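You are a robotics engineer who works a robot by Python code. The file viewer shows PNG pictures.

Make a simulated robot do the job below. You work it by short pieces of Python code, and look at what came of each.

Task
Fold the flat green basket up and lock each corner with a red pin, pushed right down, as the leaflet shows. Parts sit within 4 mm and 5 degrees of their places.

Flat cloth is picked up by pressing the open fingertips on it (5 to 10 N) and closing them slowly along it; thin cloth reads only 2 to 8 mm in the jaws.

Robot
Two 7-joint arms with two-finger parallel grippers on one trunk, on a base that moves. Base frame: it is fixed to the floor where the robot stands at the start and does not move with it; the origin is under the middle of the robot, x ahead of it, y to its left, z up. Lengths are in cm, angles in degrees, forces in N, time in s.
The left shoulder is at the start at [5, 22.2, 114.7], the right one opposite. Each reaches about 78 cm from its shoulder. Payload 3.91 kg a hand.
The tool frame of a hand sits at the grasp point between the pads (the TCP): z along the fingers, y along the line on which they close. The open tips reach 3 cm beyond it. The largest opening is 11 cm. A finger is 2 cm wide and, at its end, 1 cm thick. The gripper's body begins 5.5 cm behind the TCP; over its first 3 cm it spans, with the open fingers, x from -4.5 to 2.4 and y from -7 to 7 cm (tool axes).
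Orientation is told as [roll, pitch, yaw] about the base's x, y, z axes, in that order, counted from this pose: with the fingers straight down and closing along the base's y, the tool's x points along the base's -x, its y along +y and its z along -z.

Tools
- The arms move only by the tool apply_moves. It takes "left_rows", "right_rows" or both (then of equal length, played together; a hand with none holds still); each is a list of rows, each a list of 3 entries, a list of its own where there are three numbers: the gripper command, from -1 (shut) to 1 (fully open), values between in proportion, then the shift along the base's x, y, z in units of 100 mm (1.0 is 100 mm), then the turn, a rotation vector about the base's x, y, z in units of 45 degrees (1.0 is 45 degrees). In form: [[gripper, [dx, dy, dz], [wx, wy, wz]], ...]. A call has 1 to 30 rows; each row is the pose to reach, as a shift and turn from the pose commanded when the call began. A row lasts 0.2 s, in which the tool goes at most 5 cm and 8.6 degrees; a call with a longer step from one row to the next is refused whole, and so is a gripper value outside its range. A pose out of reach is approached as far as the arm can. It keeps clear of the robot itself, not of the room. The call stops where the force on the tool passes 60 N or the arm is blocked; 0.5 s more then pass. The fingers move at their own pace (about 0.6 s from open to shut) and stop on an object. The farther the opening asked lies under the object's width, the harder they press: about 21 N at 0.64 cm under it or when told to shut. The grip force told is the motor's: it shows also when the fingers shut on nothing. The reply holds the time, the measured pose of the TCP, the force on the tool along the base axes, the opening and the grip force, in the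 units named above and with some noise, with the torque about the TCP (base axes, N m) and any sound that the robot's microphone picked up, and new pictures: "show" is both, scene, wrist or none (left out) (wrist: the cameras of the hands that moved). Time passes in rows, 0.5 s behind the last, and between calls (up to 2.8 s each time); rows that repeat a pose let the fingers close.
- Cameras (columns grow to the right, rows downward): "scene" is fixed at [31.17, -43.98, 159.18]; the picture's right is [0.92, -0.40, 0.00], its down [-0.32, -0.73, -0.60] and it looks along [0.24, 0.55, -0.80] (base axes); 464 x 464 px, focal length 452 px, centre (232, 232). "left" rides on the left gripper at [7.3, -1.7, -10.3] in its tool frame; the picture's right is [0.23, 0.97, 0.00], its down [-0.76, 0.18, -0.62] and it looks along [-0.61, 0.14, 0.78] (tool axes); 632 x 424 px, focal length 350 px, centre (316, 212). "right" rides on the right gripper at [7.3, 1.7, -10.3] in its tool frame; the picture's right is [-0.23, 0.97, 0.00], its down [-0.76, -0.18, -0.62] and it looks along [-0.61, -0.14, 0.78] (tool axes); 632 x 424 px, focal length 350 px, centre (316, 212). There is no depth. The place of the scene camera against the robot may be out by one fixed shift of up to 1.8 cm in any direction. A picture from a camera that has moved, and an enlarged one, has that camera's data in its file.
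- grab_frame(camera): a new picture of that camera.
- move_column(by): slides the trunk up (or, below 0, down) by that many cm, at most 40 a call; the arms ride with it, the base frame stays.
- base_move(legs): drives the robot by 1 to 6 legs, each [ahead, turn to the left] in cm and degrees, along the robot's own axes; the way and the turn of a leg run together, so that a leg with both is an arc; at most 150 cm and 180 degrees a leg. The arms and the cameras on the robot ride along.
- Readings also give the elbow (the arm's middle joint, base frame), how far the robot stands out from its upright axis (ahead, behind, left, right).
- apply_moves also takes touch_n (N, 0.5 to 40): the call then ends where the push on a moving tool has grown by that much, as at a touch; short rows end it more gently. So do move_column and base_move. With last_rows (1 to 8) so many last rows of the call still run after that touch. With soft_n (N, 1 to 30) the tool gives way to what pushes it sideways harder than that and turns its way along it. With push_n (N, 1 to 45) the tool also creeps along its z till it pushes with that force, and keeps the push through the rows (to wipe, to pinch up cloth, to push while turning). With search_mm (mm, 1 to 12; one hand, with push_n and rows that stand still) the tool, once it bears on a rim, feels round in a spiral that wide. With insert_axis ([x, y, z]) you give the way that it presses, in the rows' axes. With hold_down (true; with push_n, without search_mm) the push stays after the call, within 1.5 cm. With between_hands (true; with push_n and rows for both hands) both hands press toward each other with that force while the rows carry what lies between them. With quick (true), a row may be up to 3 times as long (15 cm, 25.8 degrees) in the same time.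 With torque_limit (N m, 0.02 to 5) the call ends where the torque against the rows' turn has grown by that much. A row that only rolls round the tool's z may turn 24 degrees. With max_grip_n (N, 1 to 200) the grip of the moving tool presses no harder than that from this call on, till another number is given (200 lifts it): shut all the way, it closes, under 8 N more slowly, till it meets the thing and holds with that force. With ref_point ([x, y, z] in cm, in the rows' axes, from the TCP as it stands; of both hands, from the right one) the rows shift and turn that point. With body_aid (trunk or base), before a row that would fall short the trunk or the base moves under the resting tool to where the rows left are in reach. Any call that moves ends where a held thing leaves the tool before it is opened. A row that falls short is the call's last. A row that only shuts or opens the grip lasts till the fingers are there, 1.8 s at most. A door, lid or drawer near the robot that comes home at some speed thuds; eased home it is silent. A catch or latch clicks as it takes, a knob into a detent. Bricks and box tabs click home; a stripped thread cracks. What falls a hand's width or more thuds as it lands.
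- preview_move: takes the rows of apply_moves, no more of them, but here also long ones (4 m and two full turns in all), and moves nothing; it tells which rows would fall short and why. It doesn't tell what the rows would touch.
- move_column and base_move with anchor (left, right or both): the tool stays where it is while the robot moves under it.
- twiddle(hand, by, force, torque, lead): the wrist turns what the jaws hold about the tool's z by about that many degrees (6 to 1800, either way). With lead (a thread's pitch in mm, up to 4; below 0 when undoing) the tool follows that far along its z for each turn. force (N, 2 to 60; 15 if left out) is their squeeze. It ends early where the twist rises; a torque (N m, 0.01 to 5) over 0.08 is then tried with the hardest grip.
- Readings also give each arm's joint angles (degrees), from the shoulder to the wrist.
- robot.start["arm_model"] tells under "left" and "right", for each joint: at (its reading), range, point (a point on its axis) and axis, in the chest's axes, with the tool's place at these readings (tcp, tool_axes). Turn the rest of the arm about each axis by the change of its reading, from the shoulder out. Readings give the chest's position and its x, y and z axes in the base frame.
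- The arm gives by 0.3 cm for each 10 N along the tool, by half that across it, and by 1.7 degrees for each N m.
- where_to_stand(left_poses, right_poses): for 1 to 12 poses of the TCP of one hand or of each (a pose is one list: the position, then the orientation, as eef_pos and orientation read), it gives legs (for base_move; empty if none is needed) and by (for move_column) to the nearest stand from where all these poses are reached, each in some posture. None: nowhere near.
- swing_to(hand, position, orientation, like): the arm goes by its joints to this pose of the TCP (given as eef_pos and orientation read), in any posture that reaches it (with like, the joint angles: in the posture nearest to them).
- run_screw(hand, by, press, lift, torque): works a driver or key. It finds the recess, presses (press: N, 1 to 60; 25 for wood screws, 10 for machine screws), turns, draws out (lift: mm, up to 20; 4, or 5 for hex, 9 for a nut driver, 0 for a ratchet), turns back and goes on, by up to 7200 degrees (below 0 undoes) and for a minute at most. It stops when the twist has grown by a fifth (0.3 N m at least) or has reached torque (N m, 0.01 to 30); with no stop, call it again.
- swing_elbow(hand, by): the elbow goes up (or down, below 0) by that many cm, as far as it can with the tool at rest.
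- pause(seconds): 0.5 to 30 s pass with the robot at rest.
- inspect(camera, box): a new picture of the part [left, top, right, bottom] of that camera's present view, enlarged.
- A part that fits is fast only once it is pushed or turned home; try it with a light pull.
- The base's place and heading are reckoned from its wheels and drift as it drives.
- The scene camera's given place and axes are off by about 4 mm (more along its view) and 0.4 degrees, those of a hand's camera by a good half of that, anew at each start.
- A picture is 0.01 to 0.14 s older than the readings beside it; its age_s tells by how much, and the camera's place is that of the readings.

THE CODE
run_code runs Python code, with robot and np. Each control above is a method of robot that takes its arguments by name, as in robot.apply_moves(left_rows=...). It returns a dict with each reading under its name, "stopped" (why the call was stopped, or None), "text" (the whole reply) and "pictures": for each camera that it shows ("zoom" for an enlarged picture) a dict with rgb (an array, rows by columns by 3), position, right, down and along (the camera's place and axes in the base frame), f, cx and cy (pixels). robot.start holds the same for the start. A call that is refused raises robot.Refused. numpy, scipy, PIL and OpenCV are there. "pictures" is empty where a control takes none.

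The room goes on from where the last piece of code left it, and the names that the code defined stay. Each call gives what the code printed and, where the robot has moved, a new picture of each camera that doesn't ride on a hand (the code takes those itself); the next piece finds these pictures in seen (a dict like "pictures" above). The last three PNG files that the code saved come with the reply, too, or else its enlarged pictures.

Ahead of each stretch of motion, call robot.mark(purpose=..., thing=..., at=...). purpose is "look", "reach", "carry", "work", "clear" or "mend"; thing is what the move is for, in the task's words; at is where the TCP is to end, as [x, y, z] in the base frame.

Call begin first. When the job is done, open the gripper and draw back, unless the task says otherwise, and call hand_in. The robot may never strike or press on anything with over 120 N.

Request:
begin()

```text
The code runs in /workdir/runs/start0.
time_s: 0.0
left_eef_pos: [49.49, 14.99, 110.29]
left_orientation: [0.0, 0.0, -0.1]
left_ft_force: [-0.3, 0.4, -0.1]
left_moment: [-0.01, -0.01, 0.0]
left_opening: 10.99
left_grasp_force: 0.0
left_joint angles: [105.9, 30.5, -86.4, 80.2, -78.2, 103.7, -128.4]
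left_elbow: [30.45, 35.72, 122.15]
right_eef_pos: [31.65, -12.99, 103.98]
right_orientation: [0.0, 0.0, -0.1]
right_ft_force: [0.2, 0.0, -0.3]
right_moment: [-0.02, -0.04, 0.0]
right_opening: 11.02
right_grasp_force: 0.1
right_joint angles: [77.9, 37.5, -58.0, 127.9, -82.4, 115.2, -90.5]
right_elbow: [29.32, -38.91, 110.89]
trunk travel left (down, up): [-38.9, 9.4]
robot x, y, heading: [-0.18, 0.3, 0.1]
stands out: [54.3, 29.3, 42.1, 46.0]
chest position: [0.07, -0.06, 114.77]
chest axes: [[1.0, 0.0, 0.0], [0.0, 1.0, 0.0], [0.0, 0.0, 1.0]]
at 0 s; pictures: scene
```

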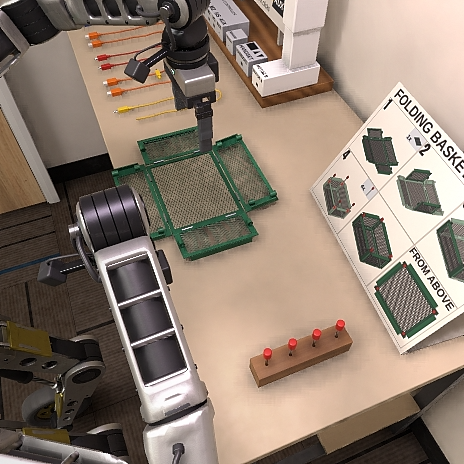

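```python
from PIL import Image
import numpy as np
print(robot.start.keys())
print(robot.start['arm_model'])
def sv(p,name,scale=1):
    im=Image.fromarray(p['rgb'])
    if scale!=1: im=im.resize((int(im.width*scale),int(im.height*scale)),Image.LANCZOS)
    im.save(name)
r=robot.inspect(camera='scene',box=[300,70,464,240]); print(r['text']); z1=r['pictures']['zoom']; sv(z1,'a.png'); print({k:v for k,v in z1.items() if k!='rgb'}, z1['rgb'].shape)
r=robot.inspect(camera='scene',box=[310,200,464,360]); z2=r['pictures']['zoom']; sv(z2,'b.png')
r=robot.inspect(camera='scene',box=[105,105,290,275]); z3=r['pictures']['zoom']; sv(z3,'c.png')
```

```text
dict_keys(['stopped', 'text', 'time_s', 'left_eef_pos', 'left_orientation', 'left_ft_force', 'left_moment', 'left_opening', 'left_grasp_force', 'left_joint angles', 'left_elbow', 'right_eef_pos', 'right_orientation', 'right_ft_force', 'right_moment', 'right_opening', 'right_grasp_force', 'right_joint angles', 'right_elbow', 'trunk travel left (down, up)', 'robot x, y, heading', 'stands out', 'chest position', 'chest axes', 'pictures', 'arm_model'])
{'left': {'at': [105.89, 30.51, -86.38, 80.16, -78.2, 103.69, -128.45], 'range': [[-66.0, 170.0], [-23.0, 147.0], [-147.0, 147.0], [2.0, 144.0], [-164.0, 164.0], [-115.0, 115.0], [-172.0, 172.0]], 'point': [[5.0, 15.78, 0.0], [5.0, 22.22, 0.0], [12.4, 26.76, 2.11], [30.6, 35.61, 7.42], [37.65, 29.9, 10.0], [49.49, 15.01, 14.63], [49.49, 15.01, 9.13]], 'axis': [[0.0, -1.0, 0.0], [-0.2737, 0.0, 0.9618], [-0.8286, -0.5077, -0.2358], [0.304, -0.0544, -0.9511], [-0.6048, 0.7604, -0.2368], [0.7827, 0.6224, -0.0004], [0.0002, 0.0003, 1.0]], 'slides': [False, False, False, False, False, False, False], 'tcp': [49.49, 15.0, -4.37], 'tool_axes': [[-1.0, -0.0008, 0.0002], [-0.0008, 1.0, -0.0003],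 [-0.0002, -0.0003, -1.0]]}, 'right': {'at': [77.9, 37.46, -58.04, 127.92, -82.36, 115.16, -90.54], 'range': [[-66.0, 170.0], [-23.0, 147.0], [-147.0, 147.0], [2.0, 144.0], [-164.0, 164.0], [-115.0, 115.0], [-172.0, 172.0]], 'point': [[5.0, -15.78, 0.0], [5.0, -22.22, 0.0], [11.93, -27.65, -1.49], [29.33, -38.98, -4.13], [31.39, -30.77, 0.03], [31.55, -13.04, 8.36], [31.55, -13.04, 2.86]], 'axis': [[0.0, -1.0, 0.0], [-0.2096, 0.0, -0.9778], [0.7762, -0.6082, -0.1664], [-0.137, -0.4202, 0.897], [0.0085, 0.905, 0.4252], [-1.0, 0.0094, 0.0], [0.0, 0.0, -1.0]], 'slides': [False, False, False, False, False, False, False], 'tcp': [31.56, -13.04, -10.64], 'tool_axes': [[-1.0, 0.0, 0.0], [0.0, 1.0, 0.0], [0.0, 0.0, -1.0]]}}
2.73 times; it has an f, cx and cy of its own
{'position': array([ 31.17, -43.98, 159.18]), 'right': array([ 0.9178, -0.3971,  0.    ]), 'down': array([-0.3172, -0.7332, -0.6015]), 'along': array([ 0.2388,  0.552 , -0.7989]), 'f': 1233.7, 'cx': -169.2, 'cy': 442.2, 'age_s': 0.089} (464, 464, 3)
at 0 s; pictures: a.png, b.png, c.png
```

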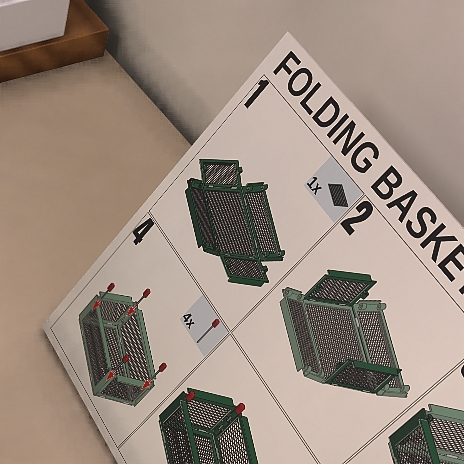

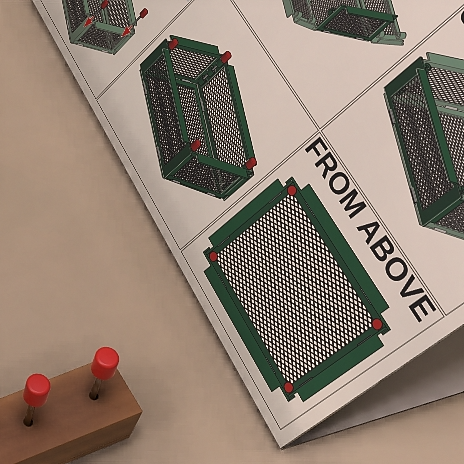

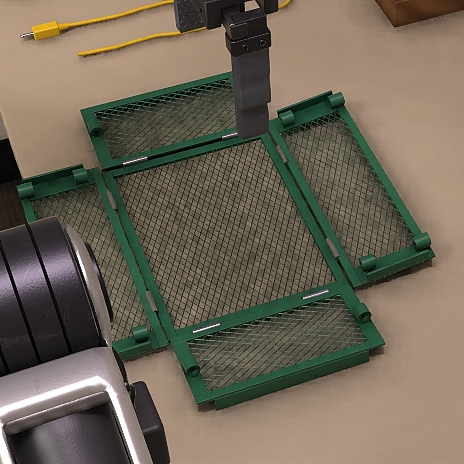

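```python
L=robot.grab_frame(camera='left')['pictures']['left']; R=robot.grab_frame(camera='right')['pictures']['right']
sv(L,'a.png',1.5); sv(R,'b.png',1.5)
for p in (L,R): print({k:v for k,v in p.items() if k!='rgb'})
S=robot.grab_frame(camera='scene')['pictures']['scene']; sv(S,'c.png',2)
```

```text
{'position': array([ 42.18,  13.31, 120.58]), 'right': array([-2.270e-01,  9.739e-01,  1.000e-04]), 'down': array([0.762 , 0.1776, 0.6227]), 'along': array([ 0.6064,  0.1415, -0.7824]), 'f': 349.7, 'cx': 316.0, 'cy': 212.0, 'age_s': 0.026}
{'position': array([ 24.31, -11.45, 114.3 ]), 'right': array([ 2.282e-01,  9.736e-01, -9.000e-04]), 'down': array([ 0.7609, -0.1777,  0.6241]), 'along': array([ 0.6075, -0.1431, -0.7813]), 'f': 349.7, 'cx': 316.0, 'cy': 212.0, 'age_s': 0.038}
at 0 s; pictures: a.png, b.png, c.png
```

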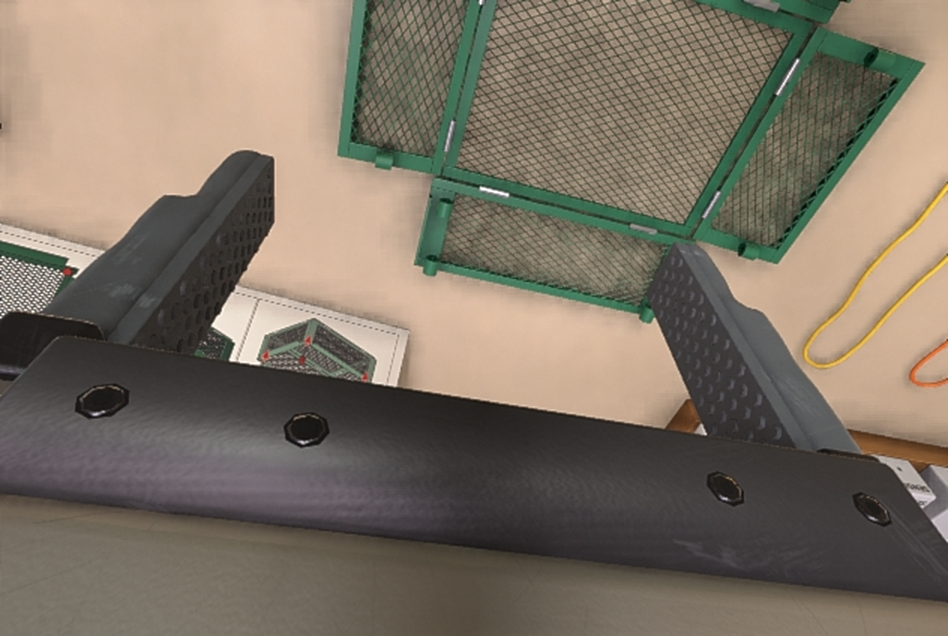

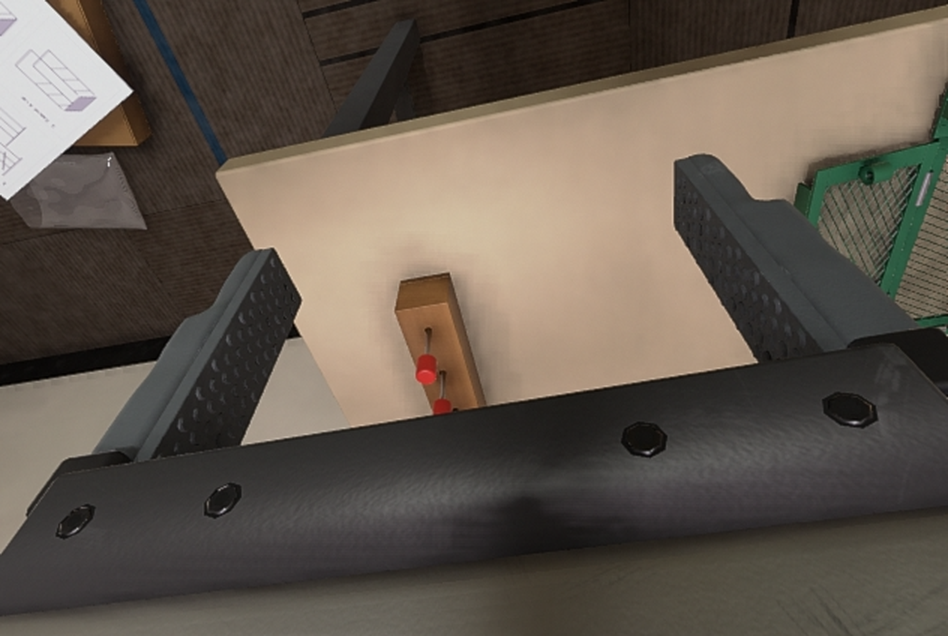

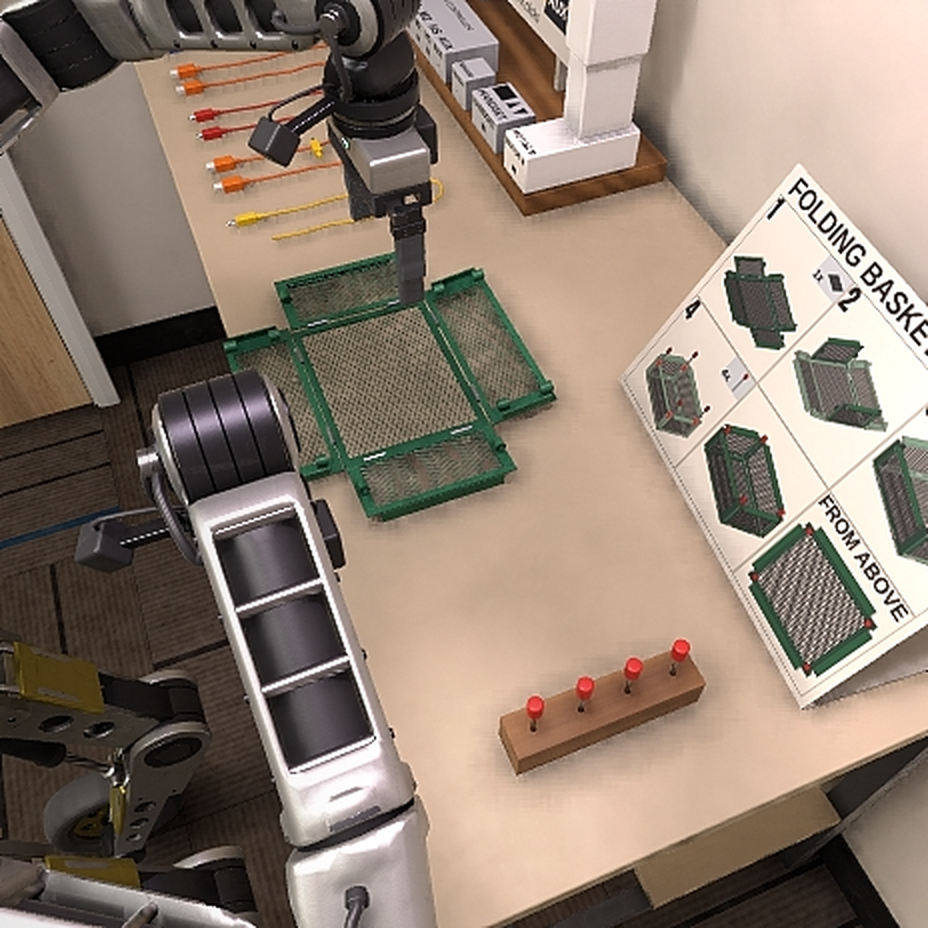

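```python
def zoom(cam,box):
    return robot.inspect(camera=cam,box=[int(b) for b in box])['pictures']['zoom']
def ray(p,u,v):
    d=np.array(p['along'])+np.array(p['right'])*(u-p['cx'])/p['f']+np.array(p['down'])*(v-p['cy'])/p['f']
    return np.array(p['position'],float),d/np.linalg.norm(d)
def onz(p,u,v,z):
    o,d=ray(p,u,v); return o+d*(z-o[2])/d[2]
def proj(p,X):
    d=np.array(X,float)-np.array(p['position']); a=d@np.array(p['along'])
    return np.array([p['cx']+p['f']*(d@np.array(p['right']))/a,p['cy']+p['f']*(d@np.array(p['down']))/a])
def tri(obs):
    A=np.zeros((3,3));b=np.zeros(3)
    for p,u,v in obs:
        o,d=ray(p,u,v);M=np.eye(3)-np.outer(d,d);A+=M;b+=M@o
    X=np.linalg.solve(A,b)
    return X,[float(np.linalg.norm(np.cross(X-ray(p,u,v)[0],ray(p,u,v)[1]))) for p,u,v in obs]
def mosaic(cam,box,n):
    # stitched super-res picture: box square side divisible
    l,t,r,b=box
    if cam=='scene':
        s=n; W,H=464,464; sw,sh=s,s
    else:
        sw,sh=n
    rows=[];first=None
    for y in range(t,b,sh):
        row=[]
        for x in range(l,r,sw):
            z=zoom(cam,[x,y,x+sw,y+sh]); 
            if first is None: first=z
            row.append(z['rgb'])
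        rows.append(np.hstack(row))
    out=dict(first); out['rgb']=np.vstack(rows); return out
M0=mosaic('scene',[105,115,285,275],90); print(M0['rgb'].shape,M0['f'],M0['cx'],M0['cy']); sv(M0,'a.png',1.3)
z=zoom('scene',[205,175,283,253]); sv(z,'b.png',2)
z=zoom('scene',[150,200,228,278]); sv(z,'c.png',2)
```

```text
(928, 928, 3) 2330.4 654.8 603.2
at 0 s; pictures: a.png, b.png, c.png
```

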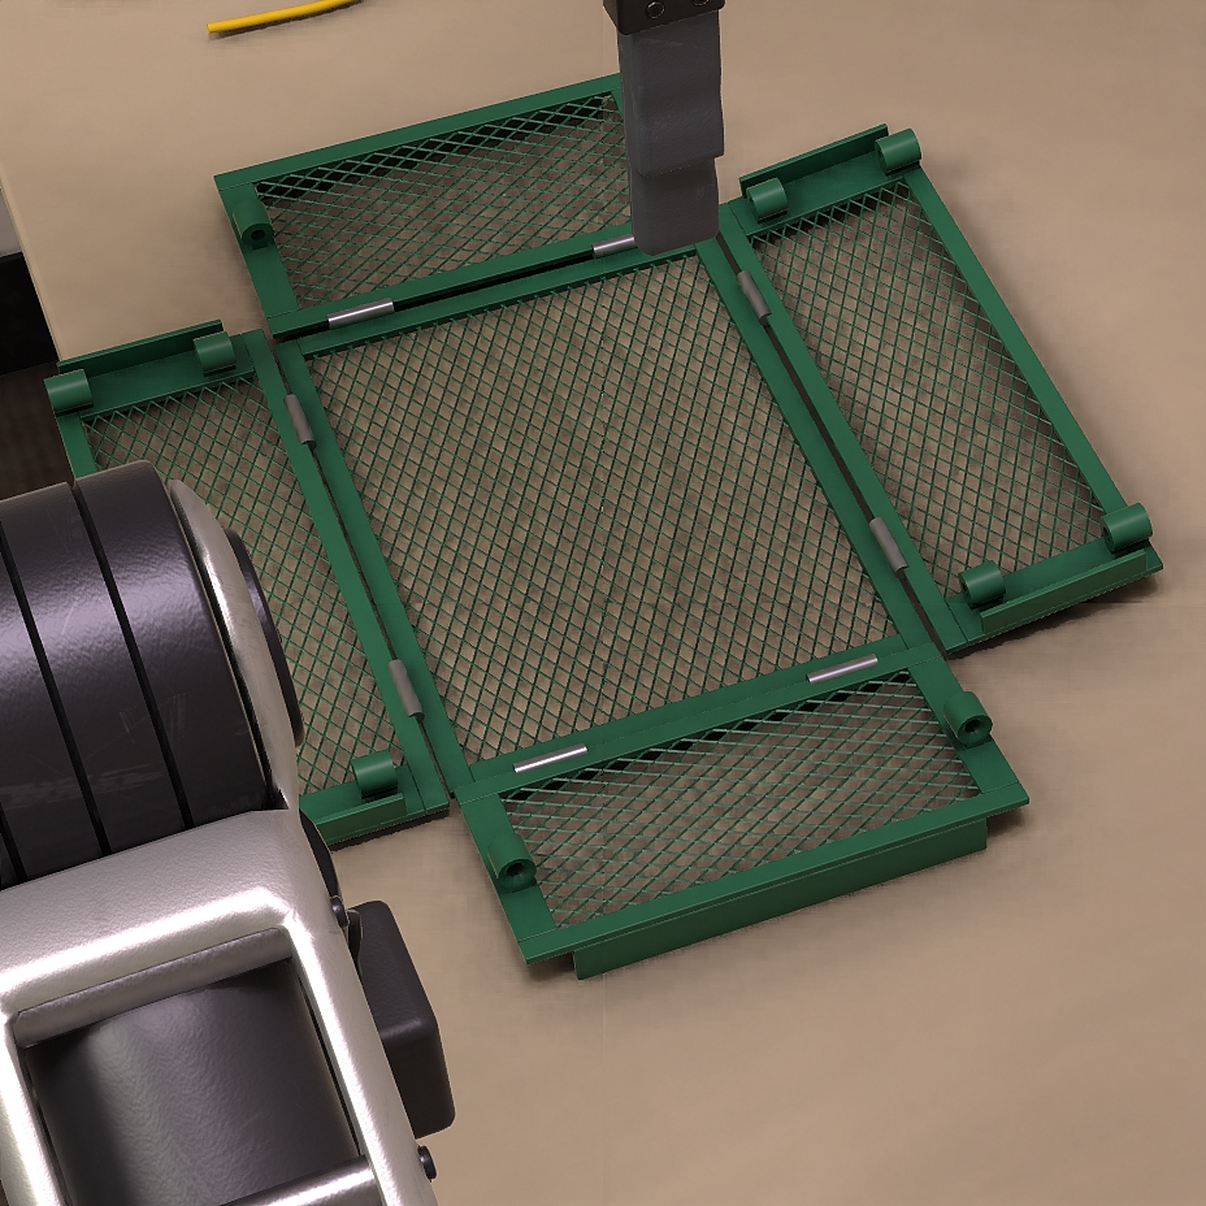

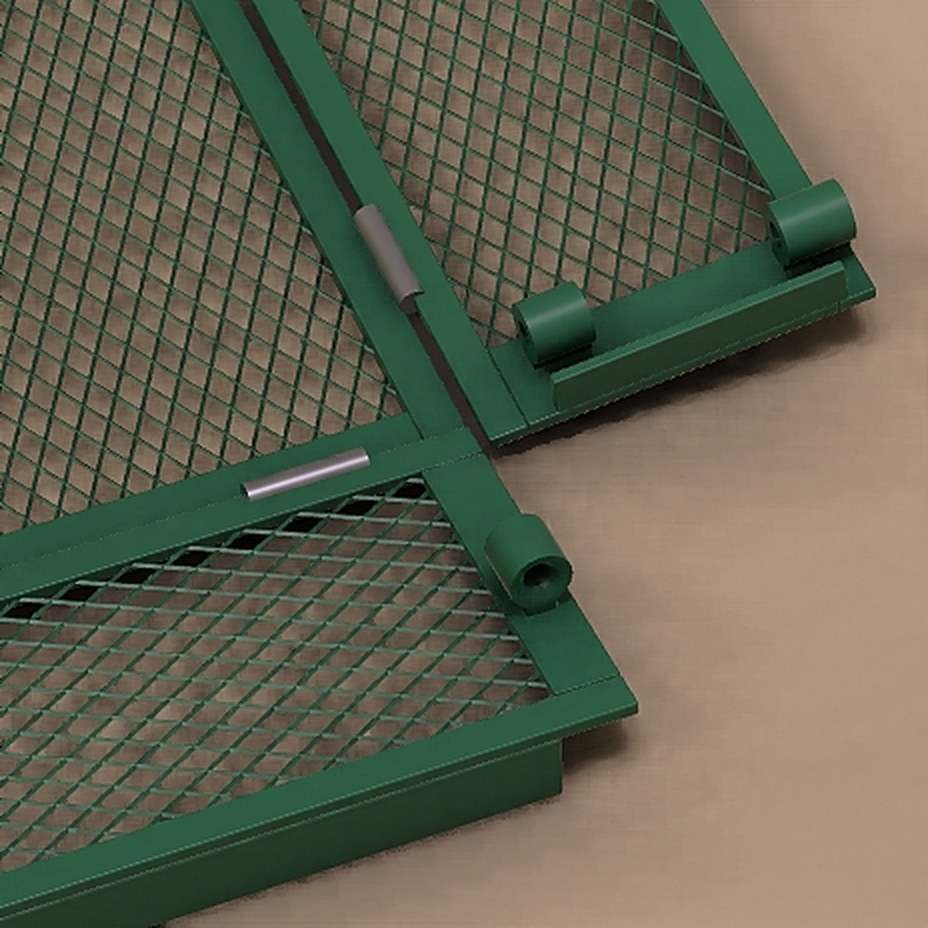

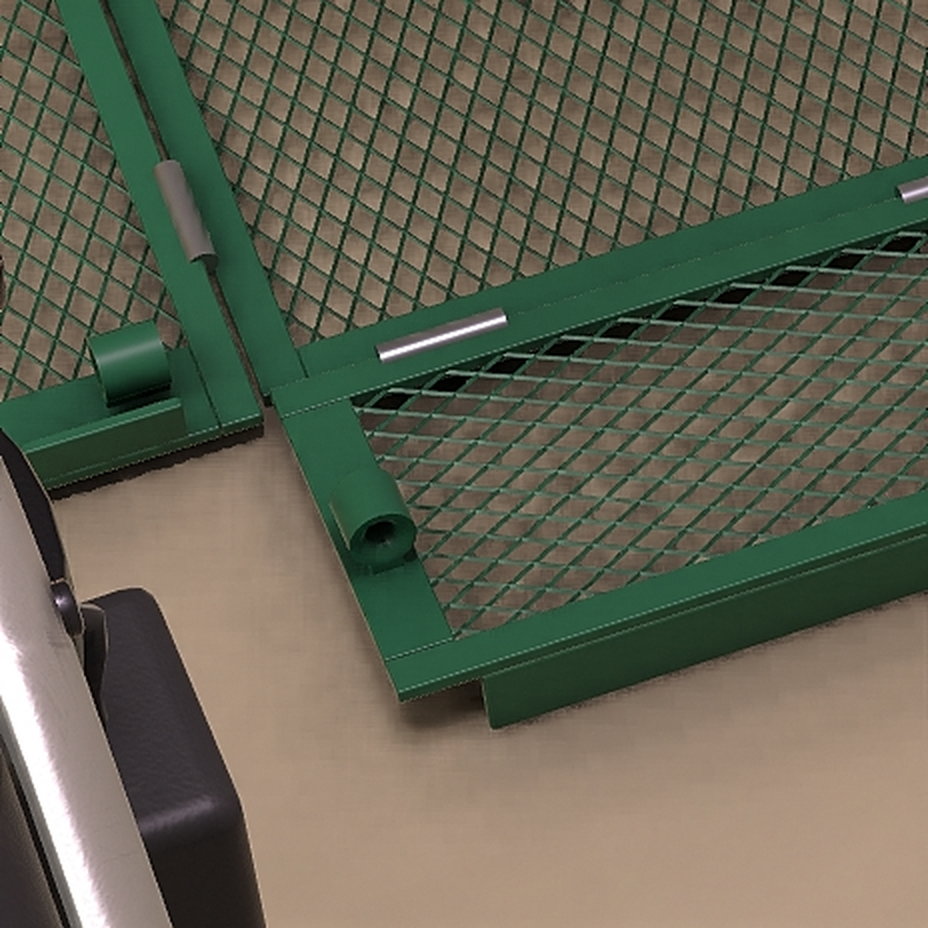

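```python
import cv2
ML=mosaic('scene',[308,76,464,388],78); print(ML['rgb'].shape)
s=ML['f']/S['f']
pts=np.array([[400,82],[310,191],[402,354]])
im=Image.fromarray(ML['rgb']).rotate(50,expand=True,resample=Image.BICUBIC); print(im.size)
im.crop((150,250,1850,1600)).save('a.png')
LM=mosaic('left',[200,0,632,284],(216,145)); print(LM['rgb'].shape,LM['f'],LM['cx'],LM['cy']); sv(LM,'b.png')
z=zoom('right',[474,60,632,230]); sv(z,'c.png',2); RZ=z;print(z['rgb'].shape)
```

```text
(1856, 928, 3)
(2020, 1904)
(848, 1264, 3) 1022.7 339.4 619.9
(424, 632, 3)
at 0 s; pictures: a.png, b.png, c.png
```

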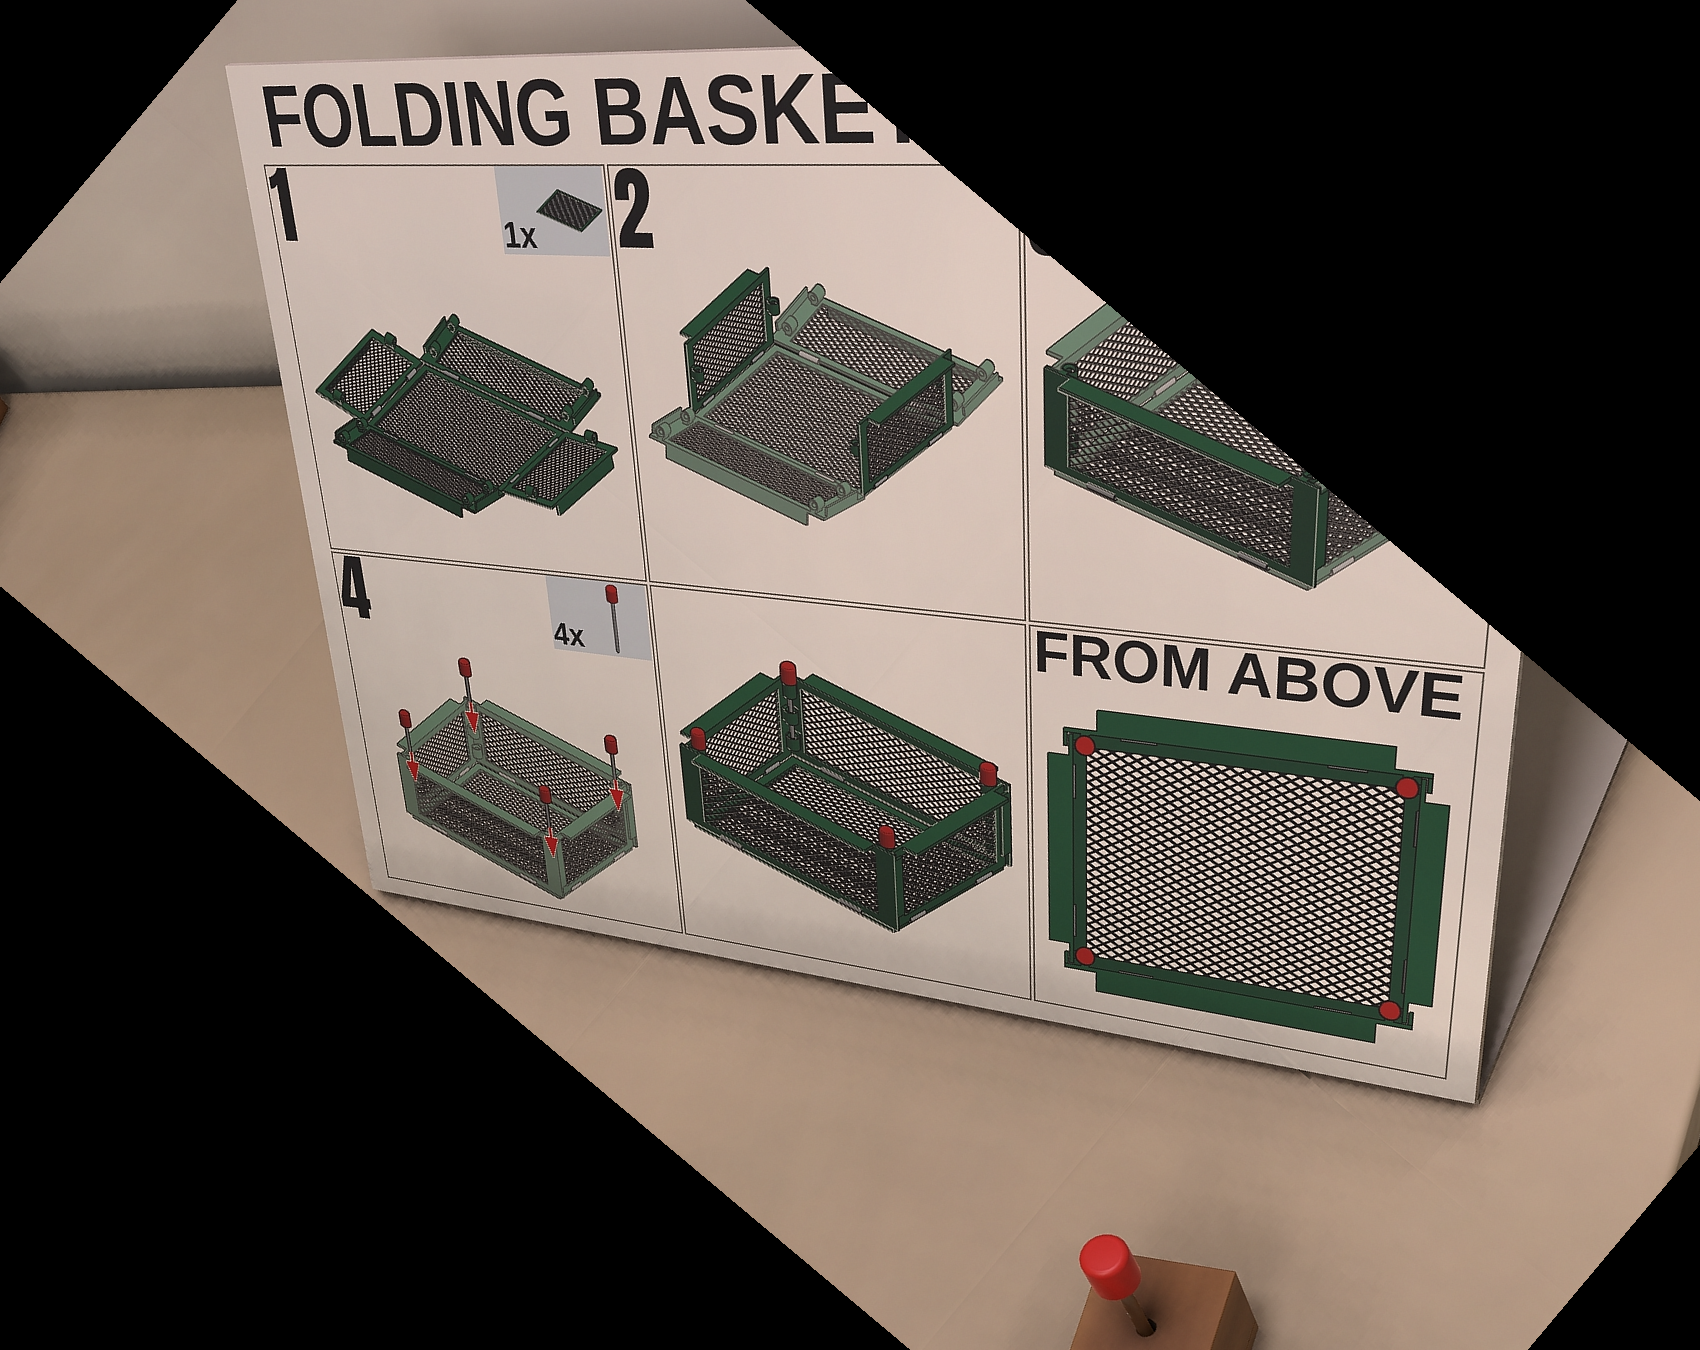

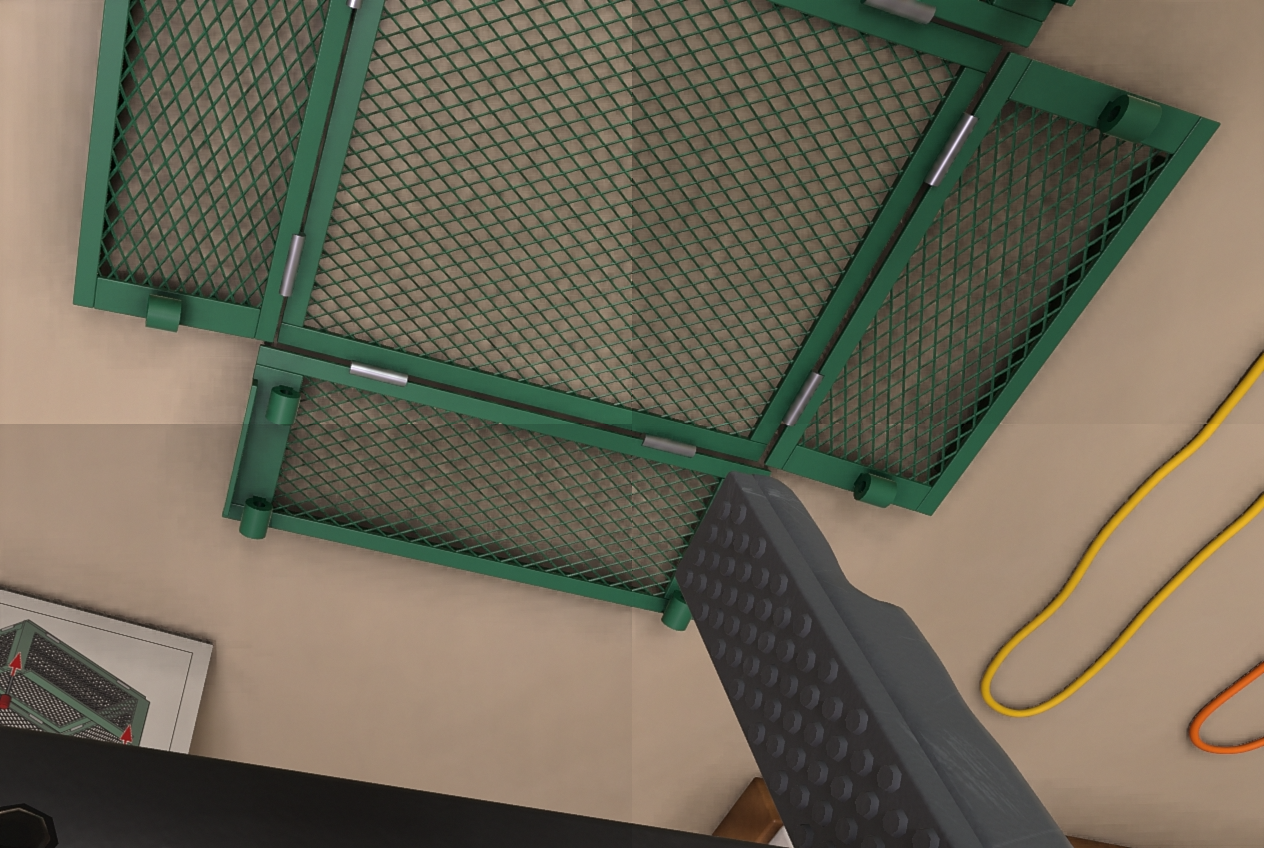

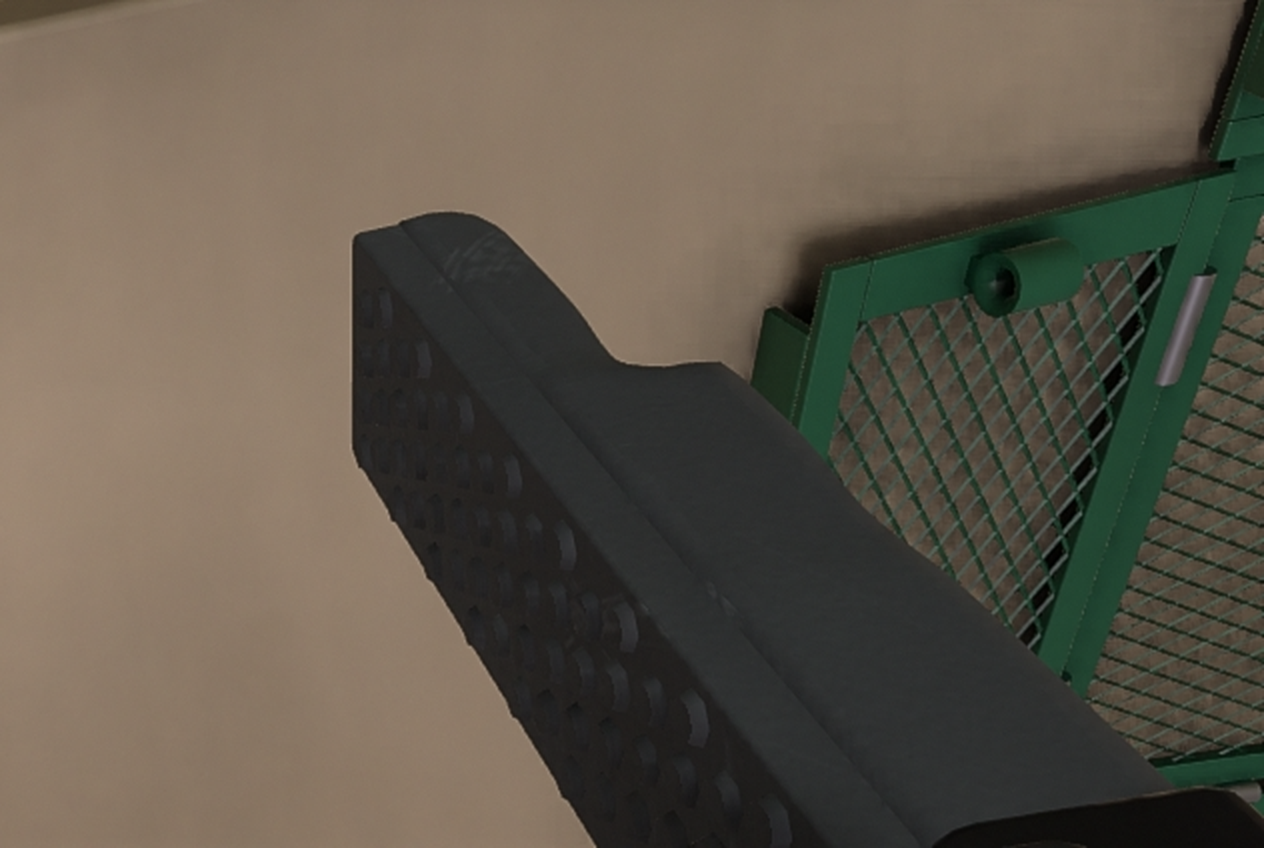

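```python
np.set_printoptions(precision=2,suppress=True)
s=lambda u,v:(M0,u/1.3,v/1.3)
l=lambda u,v:(LM,u,v)
rr=lambda u,v:(RZ,u/2,v/2)
P={'R far corner':[s(1028,797),l(74,303)],'R far hinge':[s(842,669),l(293,265)],
'L near corner':[s(215,176),l(1219,123)],'L near hinge':[s(360,313),l(951,150)],
'F -y corner':[s(1161,563),l(222,517)],'F hinge -y':[s(887,543),l(379,374)],'F hinge +y':[s(755,297),l(670,445)],
'N hinge +y':[s(299,420),l(900,8)],
'R near corner':[s(525,958),rr(832,267)],'R near hinge':[s(550,759),rr(1186,328)],
'R far eye':[s(967,718),l(164,313)],'R near eye':[s(510,862),rr(1027,277)],'L near eye':[s(252,222),l(1130,116)],
'F top eye -y':[s(1128,526),l(255,518)],'F low eye -y':[s(982,583),l(283,405)],'F top eye +y':[s(898,150),l(678,611)]}
for k,o in P.items():
    X,e=tri(o);print(k,X,np.array(e))
PZ=zoom('scene',[244,300,360,400]); sv(PZ,'a.png',2)
PR=zoom('right',[236,170,356,285]); sv(PR,'b.png',2)
```

```text
R far corner [59.22  6.71 81.89] [0.01 0.01]
R far hinge [56.23 14.73 80.77] [0. 0.]
L near corner [43.64 44.98 82.09] [0.01 0.01]
L near hinge [46.67 37.28 80.71] [0. 0.]
F -y corner [67.6  13.85 81.91] [0.01 0.01]
F hinge -y [59.8  19.12 80.94] [0. 0.]
F hinge +y [60.39 32.56 80.43] [0.02 0.02]
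N hinge +y [43.05 32.98 80.69] [0.04 0.04]
R near corner [42.34  6.72 82.58] [0.09 0.09]
R near hinge [45.84 14.35 81.6 ] [0.05 0.05]
R far eye [58.68 10.19 82.19] [0. 0.]
R near eye [43.05  9.96 83.1 ] [0.04 0.04]
L near eye [44.11 41.47 82.57] [0. 0.]
F top eye -y [66.98 15.28 82.52] [0.04 0.04]
F low eye -y [61.65 15.45 81.87] [0.02 0.02]
F top eye +y [67.52 35.64 82.55] [0.01 0.01]
at 0 s; pictures: a.png, b.png
```

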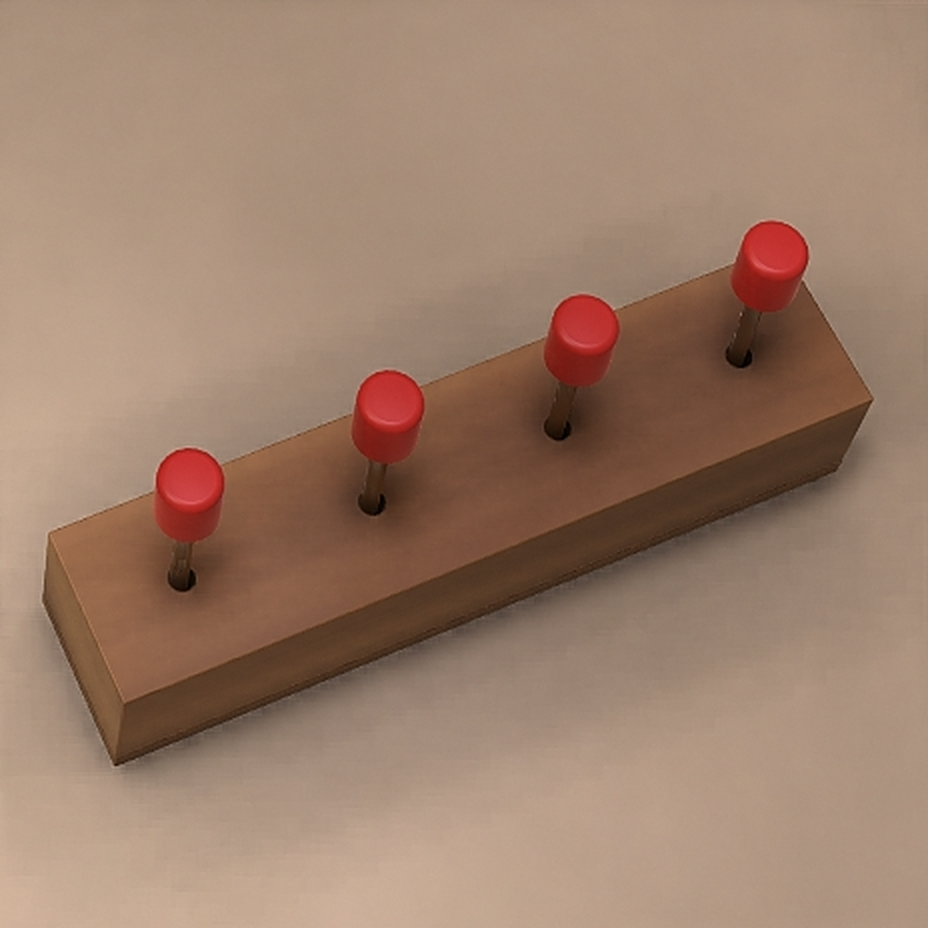

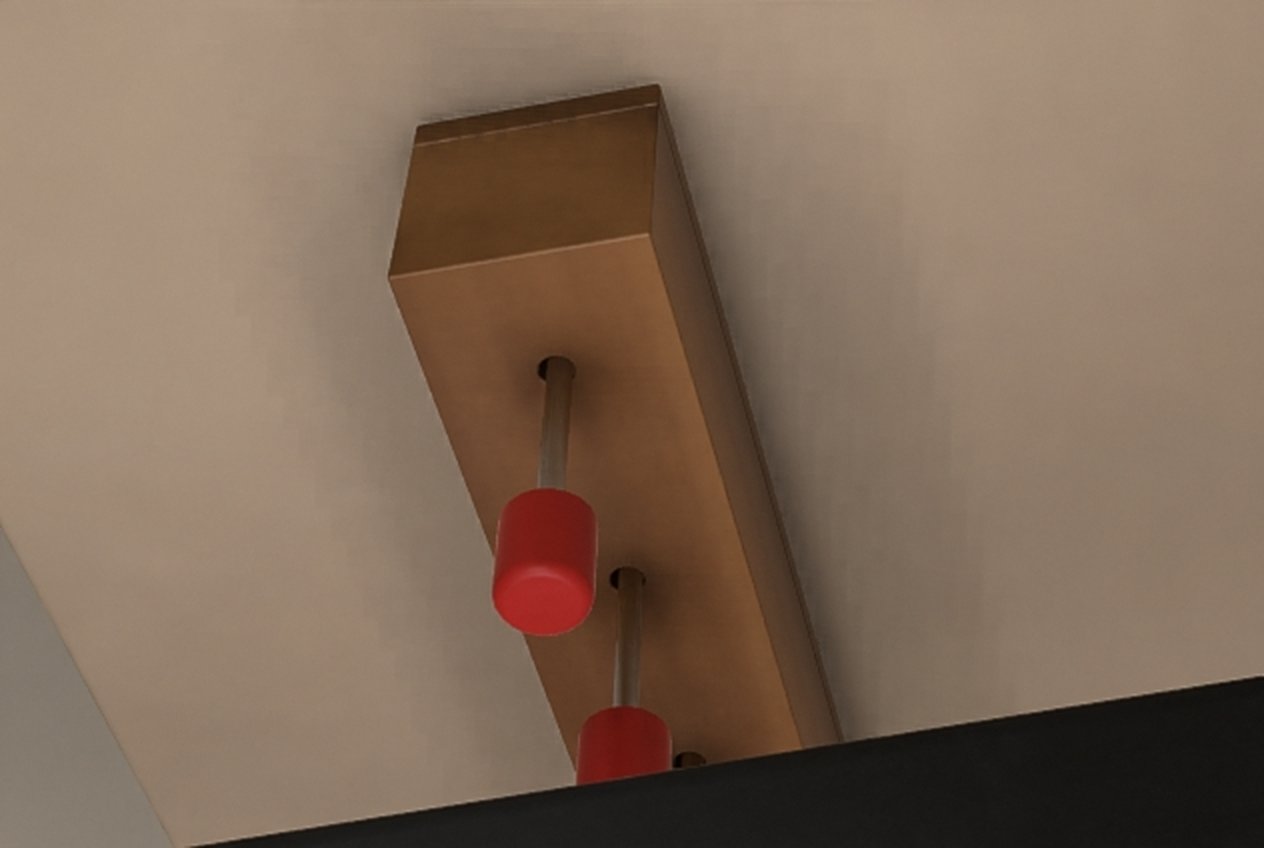

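```python
pz=lambda u,v:(PZ,u/2,v/2); pr=lambda u,v:(PR,u/2,v/2)
Q={'pin1 top':[pz(190,481),pr(543,600)],'hole1':[pz(181,579),pr(556,370)],'hole2':[pz(372,503),pr(628,579)],
'blk top -y':[pz(124,703),pr(388,277)],'blk top +y':[pz(49,535),pr(650,234)],'blk bot -y':[pz(116,766),pr(417,126)],'blk bot +y':[pz(43,601),pr(660,84)]}
for k,o in Q.items():
    X,e=tri(o);print(k,X,np.array(e))
print('table edge',onz(M0,60/1.3,360/1.3,80),onz(M0,0,165/1.3,80),onz(R,222/1.5,175/1.5,80),onz(R,947/1.5,20/1.5,80))
print('cable',onz(M0,210/1.3,28/1.3,80.2),onz(LM,985,690,80.2),onz(LM,1090,560,80.2))
print('leaflet',onz(S,310,191,80),onz(S,402,354,80))
print('wheel',onz(S,45,405,8))
for zz in (30,50,70): print('knee',onz(S,102,365,zz))
MB=mosaic('scene',[0,232,232,464],116); sv(MB,'a.png')
z=zoom('scene',[425,205,464,285]); Image.fromarray(z['rgb']).resize((1100,1100),Image.LANCZOS).rotate(50).save('b.png')
z=zoom('right',[515,95,620,165]); sv(z,'c.png',2); RZ2=z
```

```text
pin1 top [ 47.71 -20.27  89.51] [0.04 0.04]
hole1 [ 47.75 -20.46  84.56] [0.05 0.05]
hole2 [ 52.25 -20.57  84.54] [0.05 0.05]
blk top -y [ 45.52 -22.36  84.53] [0.04 0.04]
blk top +y [ 45.62 -18.44  84.51] [0.07 0.07]
blk bot -y [ 45.53 -22.38  80.6 ] [0.05 0.05]
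blk bot +y [ 45.61 -18.44  80.62] [0.07 0.07]
table edge [35.99 40.04 80.  ] [36.53 51.3  80.  ] [ 34.79 -31.73  80.  ] [35.81 13.77 80.  ]
cable [46.23 55.73 80.2 ] [70.31 55.26 80.2 ] [61.67 55.03 80.2 ]
leaflet [76.48 14.52 80.  ] [ 72.22 -27.11  80.  ]
wheel [-7.36 20.02  8.  ]
knee [15.48 15.65 30.  ]
knee [17.91  6.42 50.  ]
knee [20.34 -2.81 70.  ]
at 0 s; pictures: a.png, b.png, c.png
```

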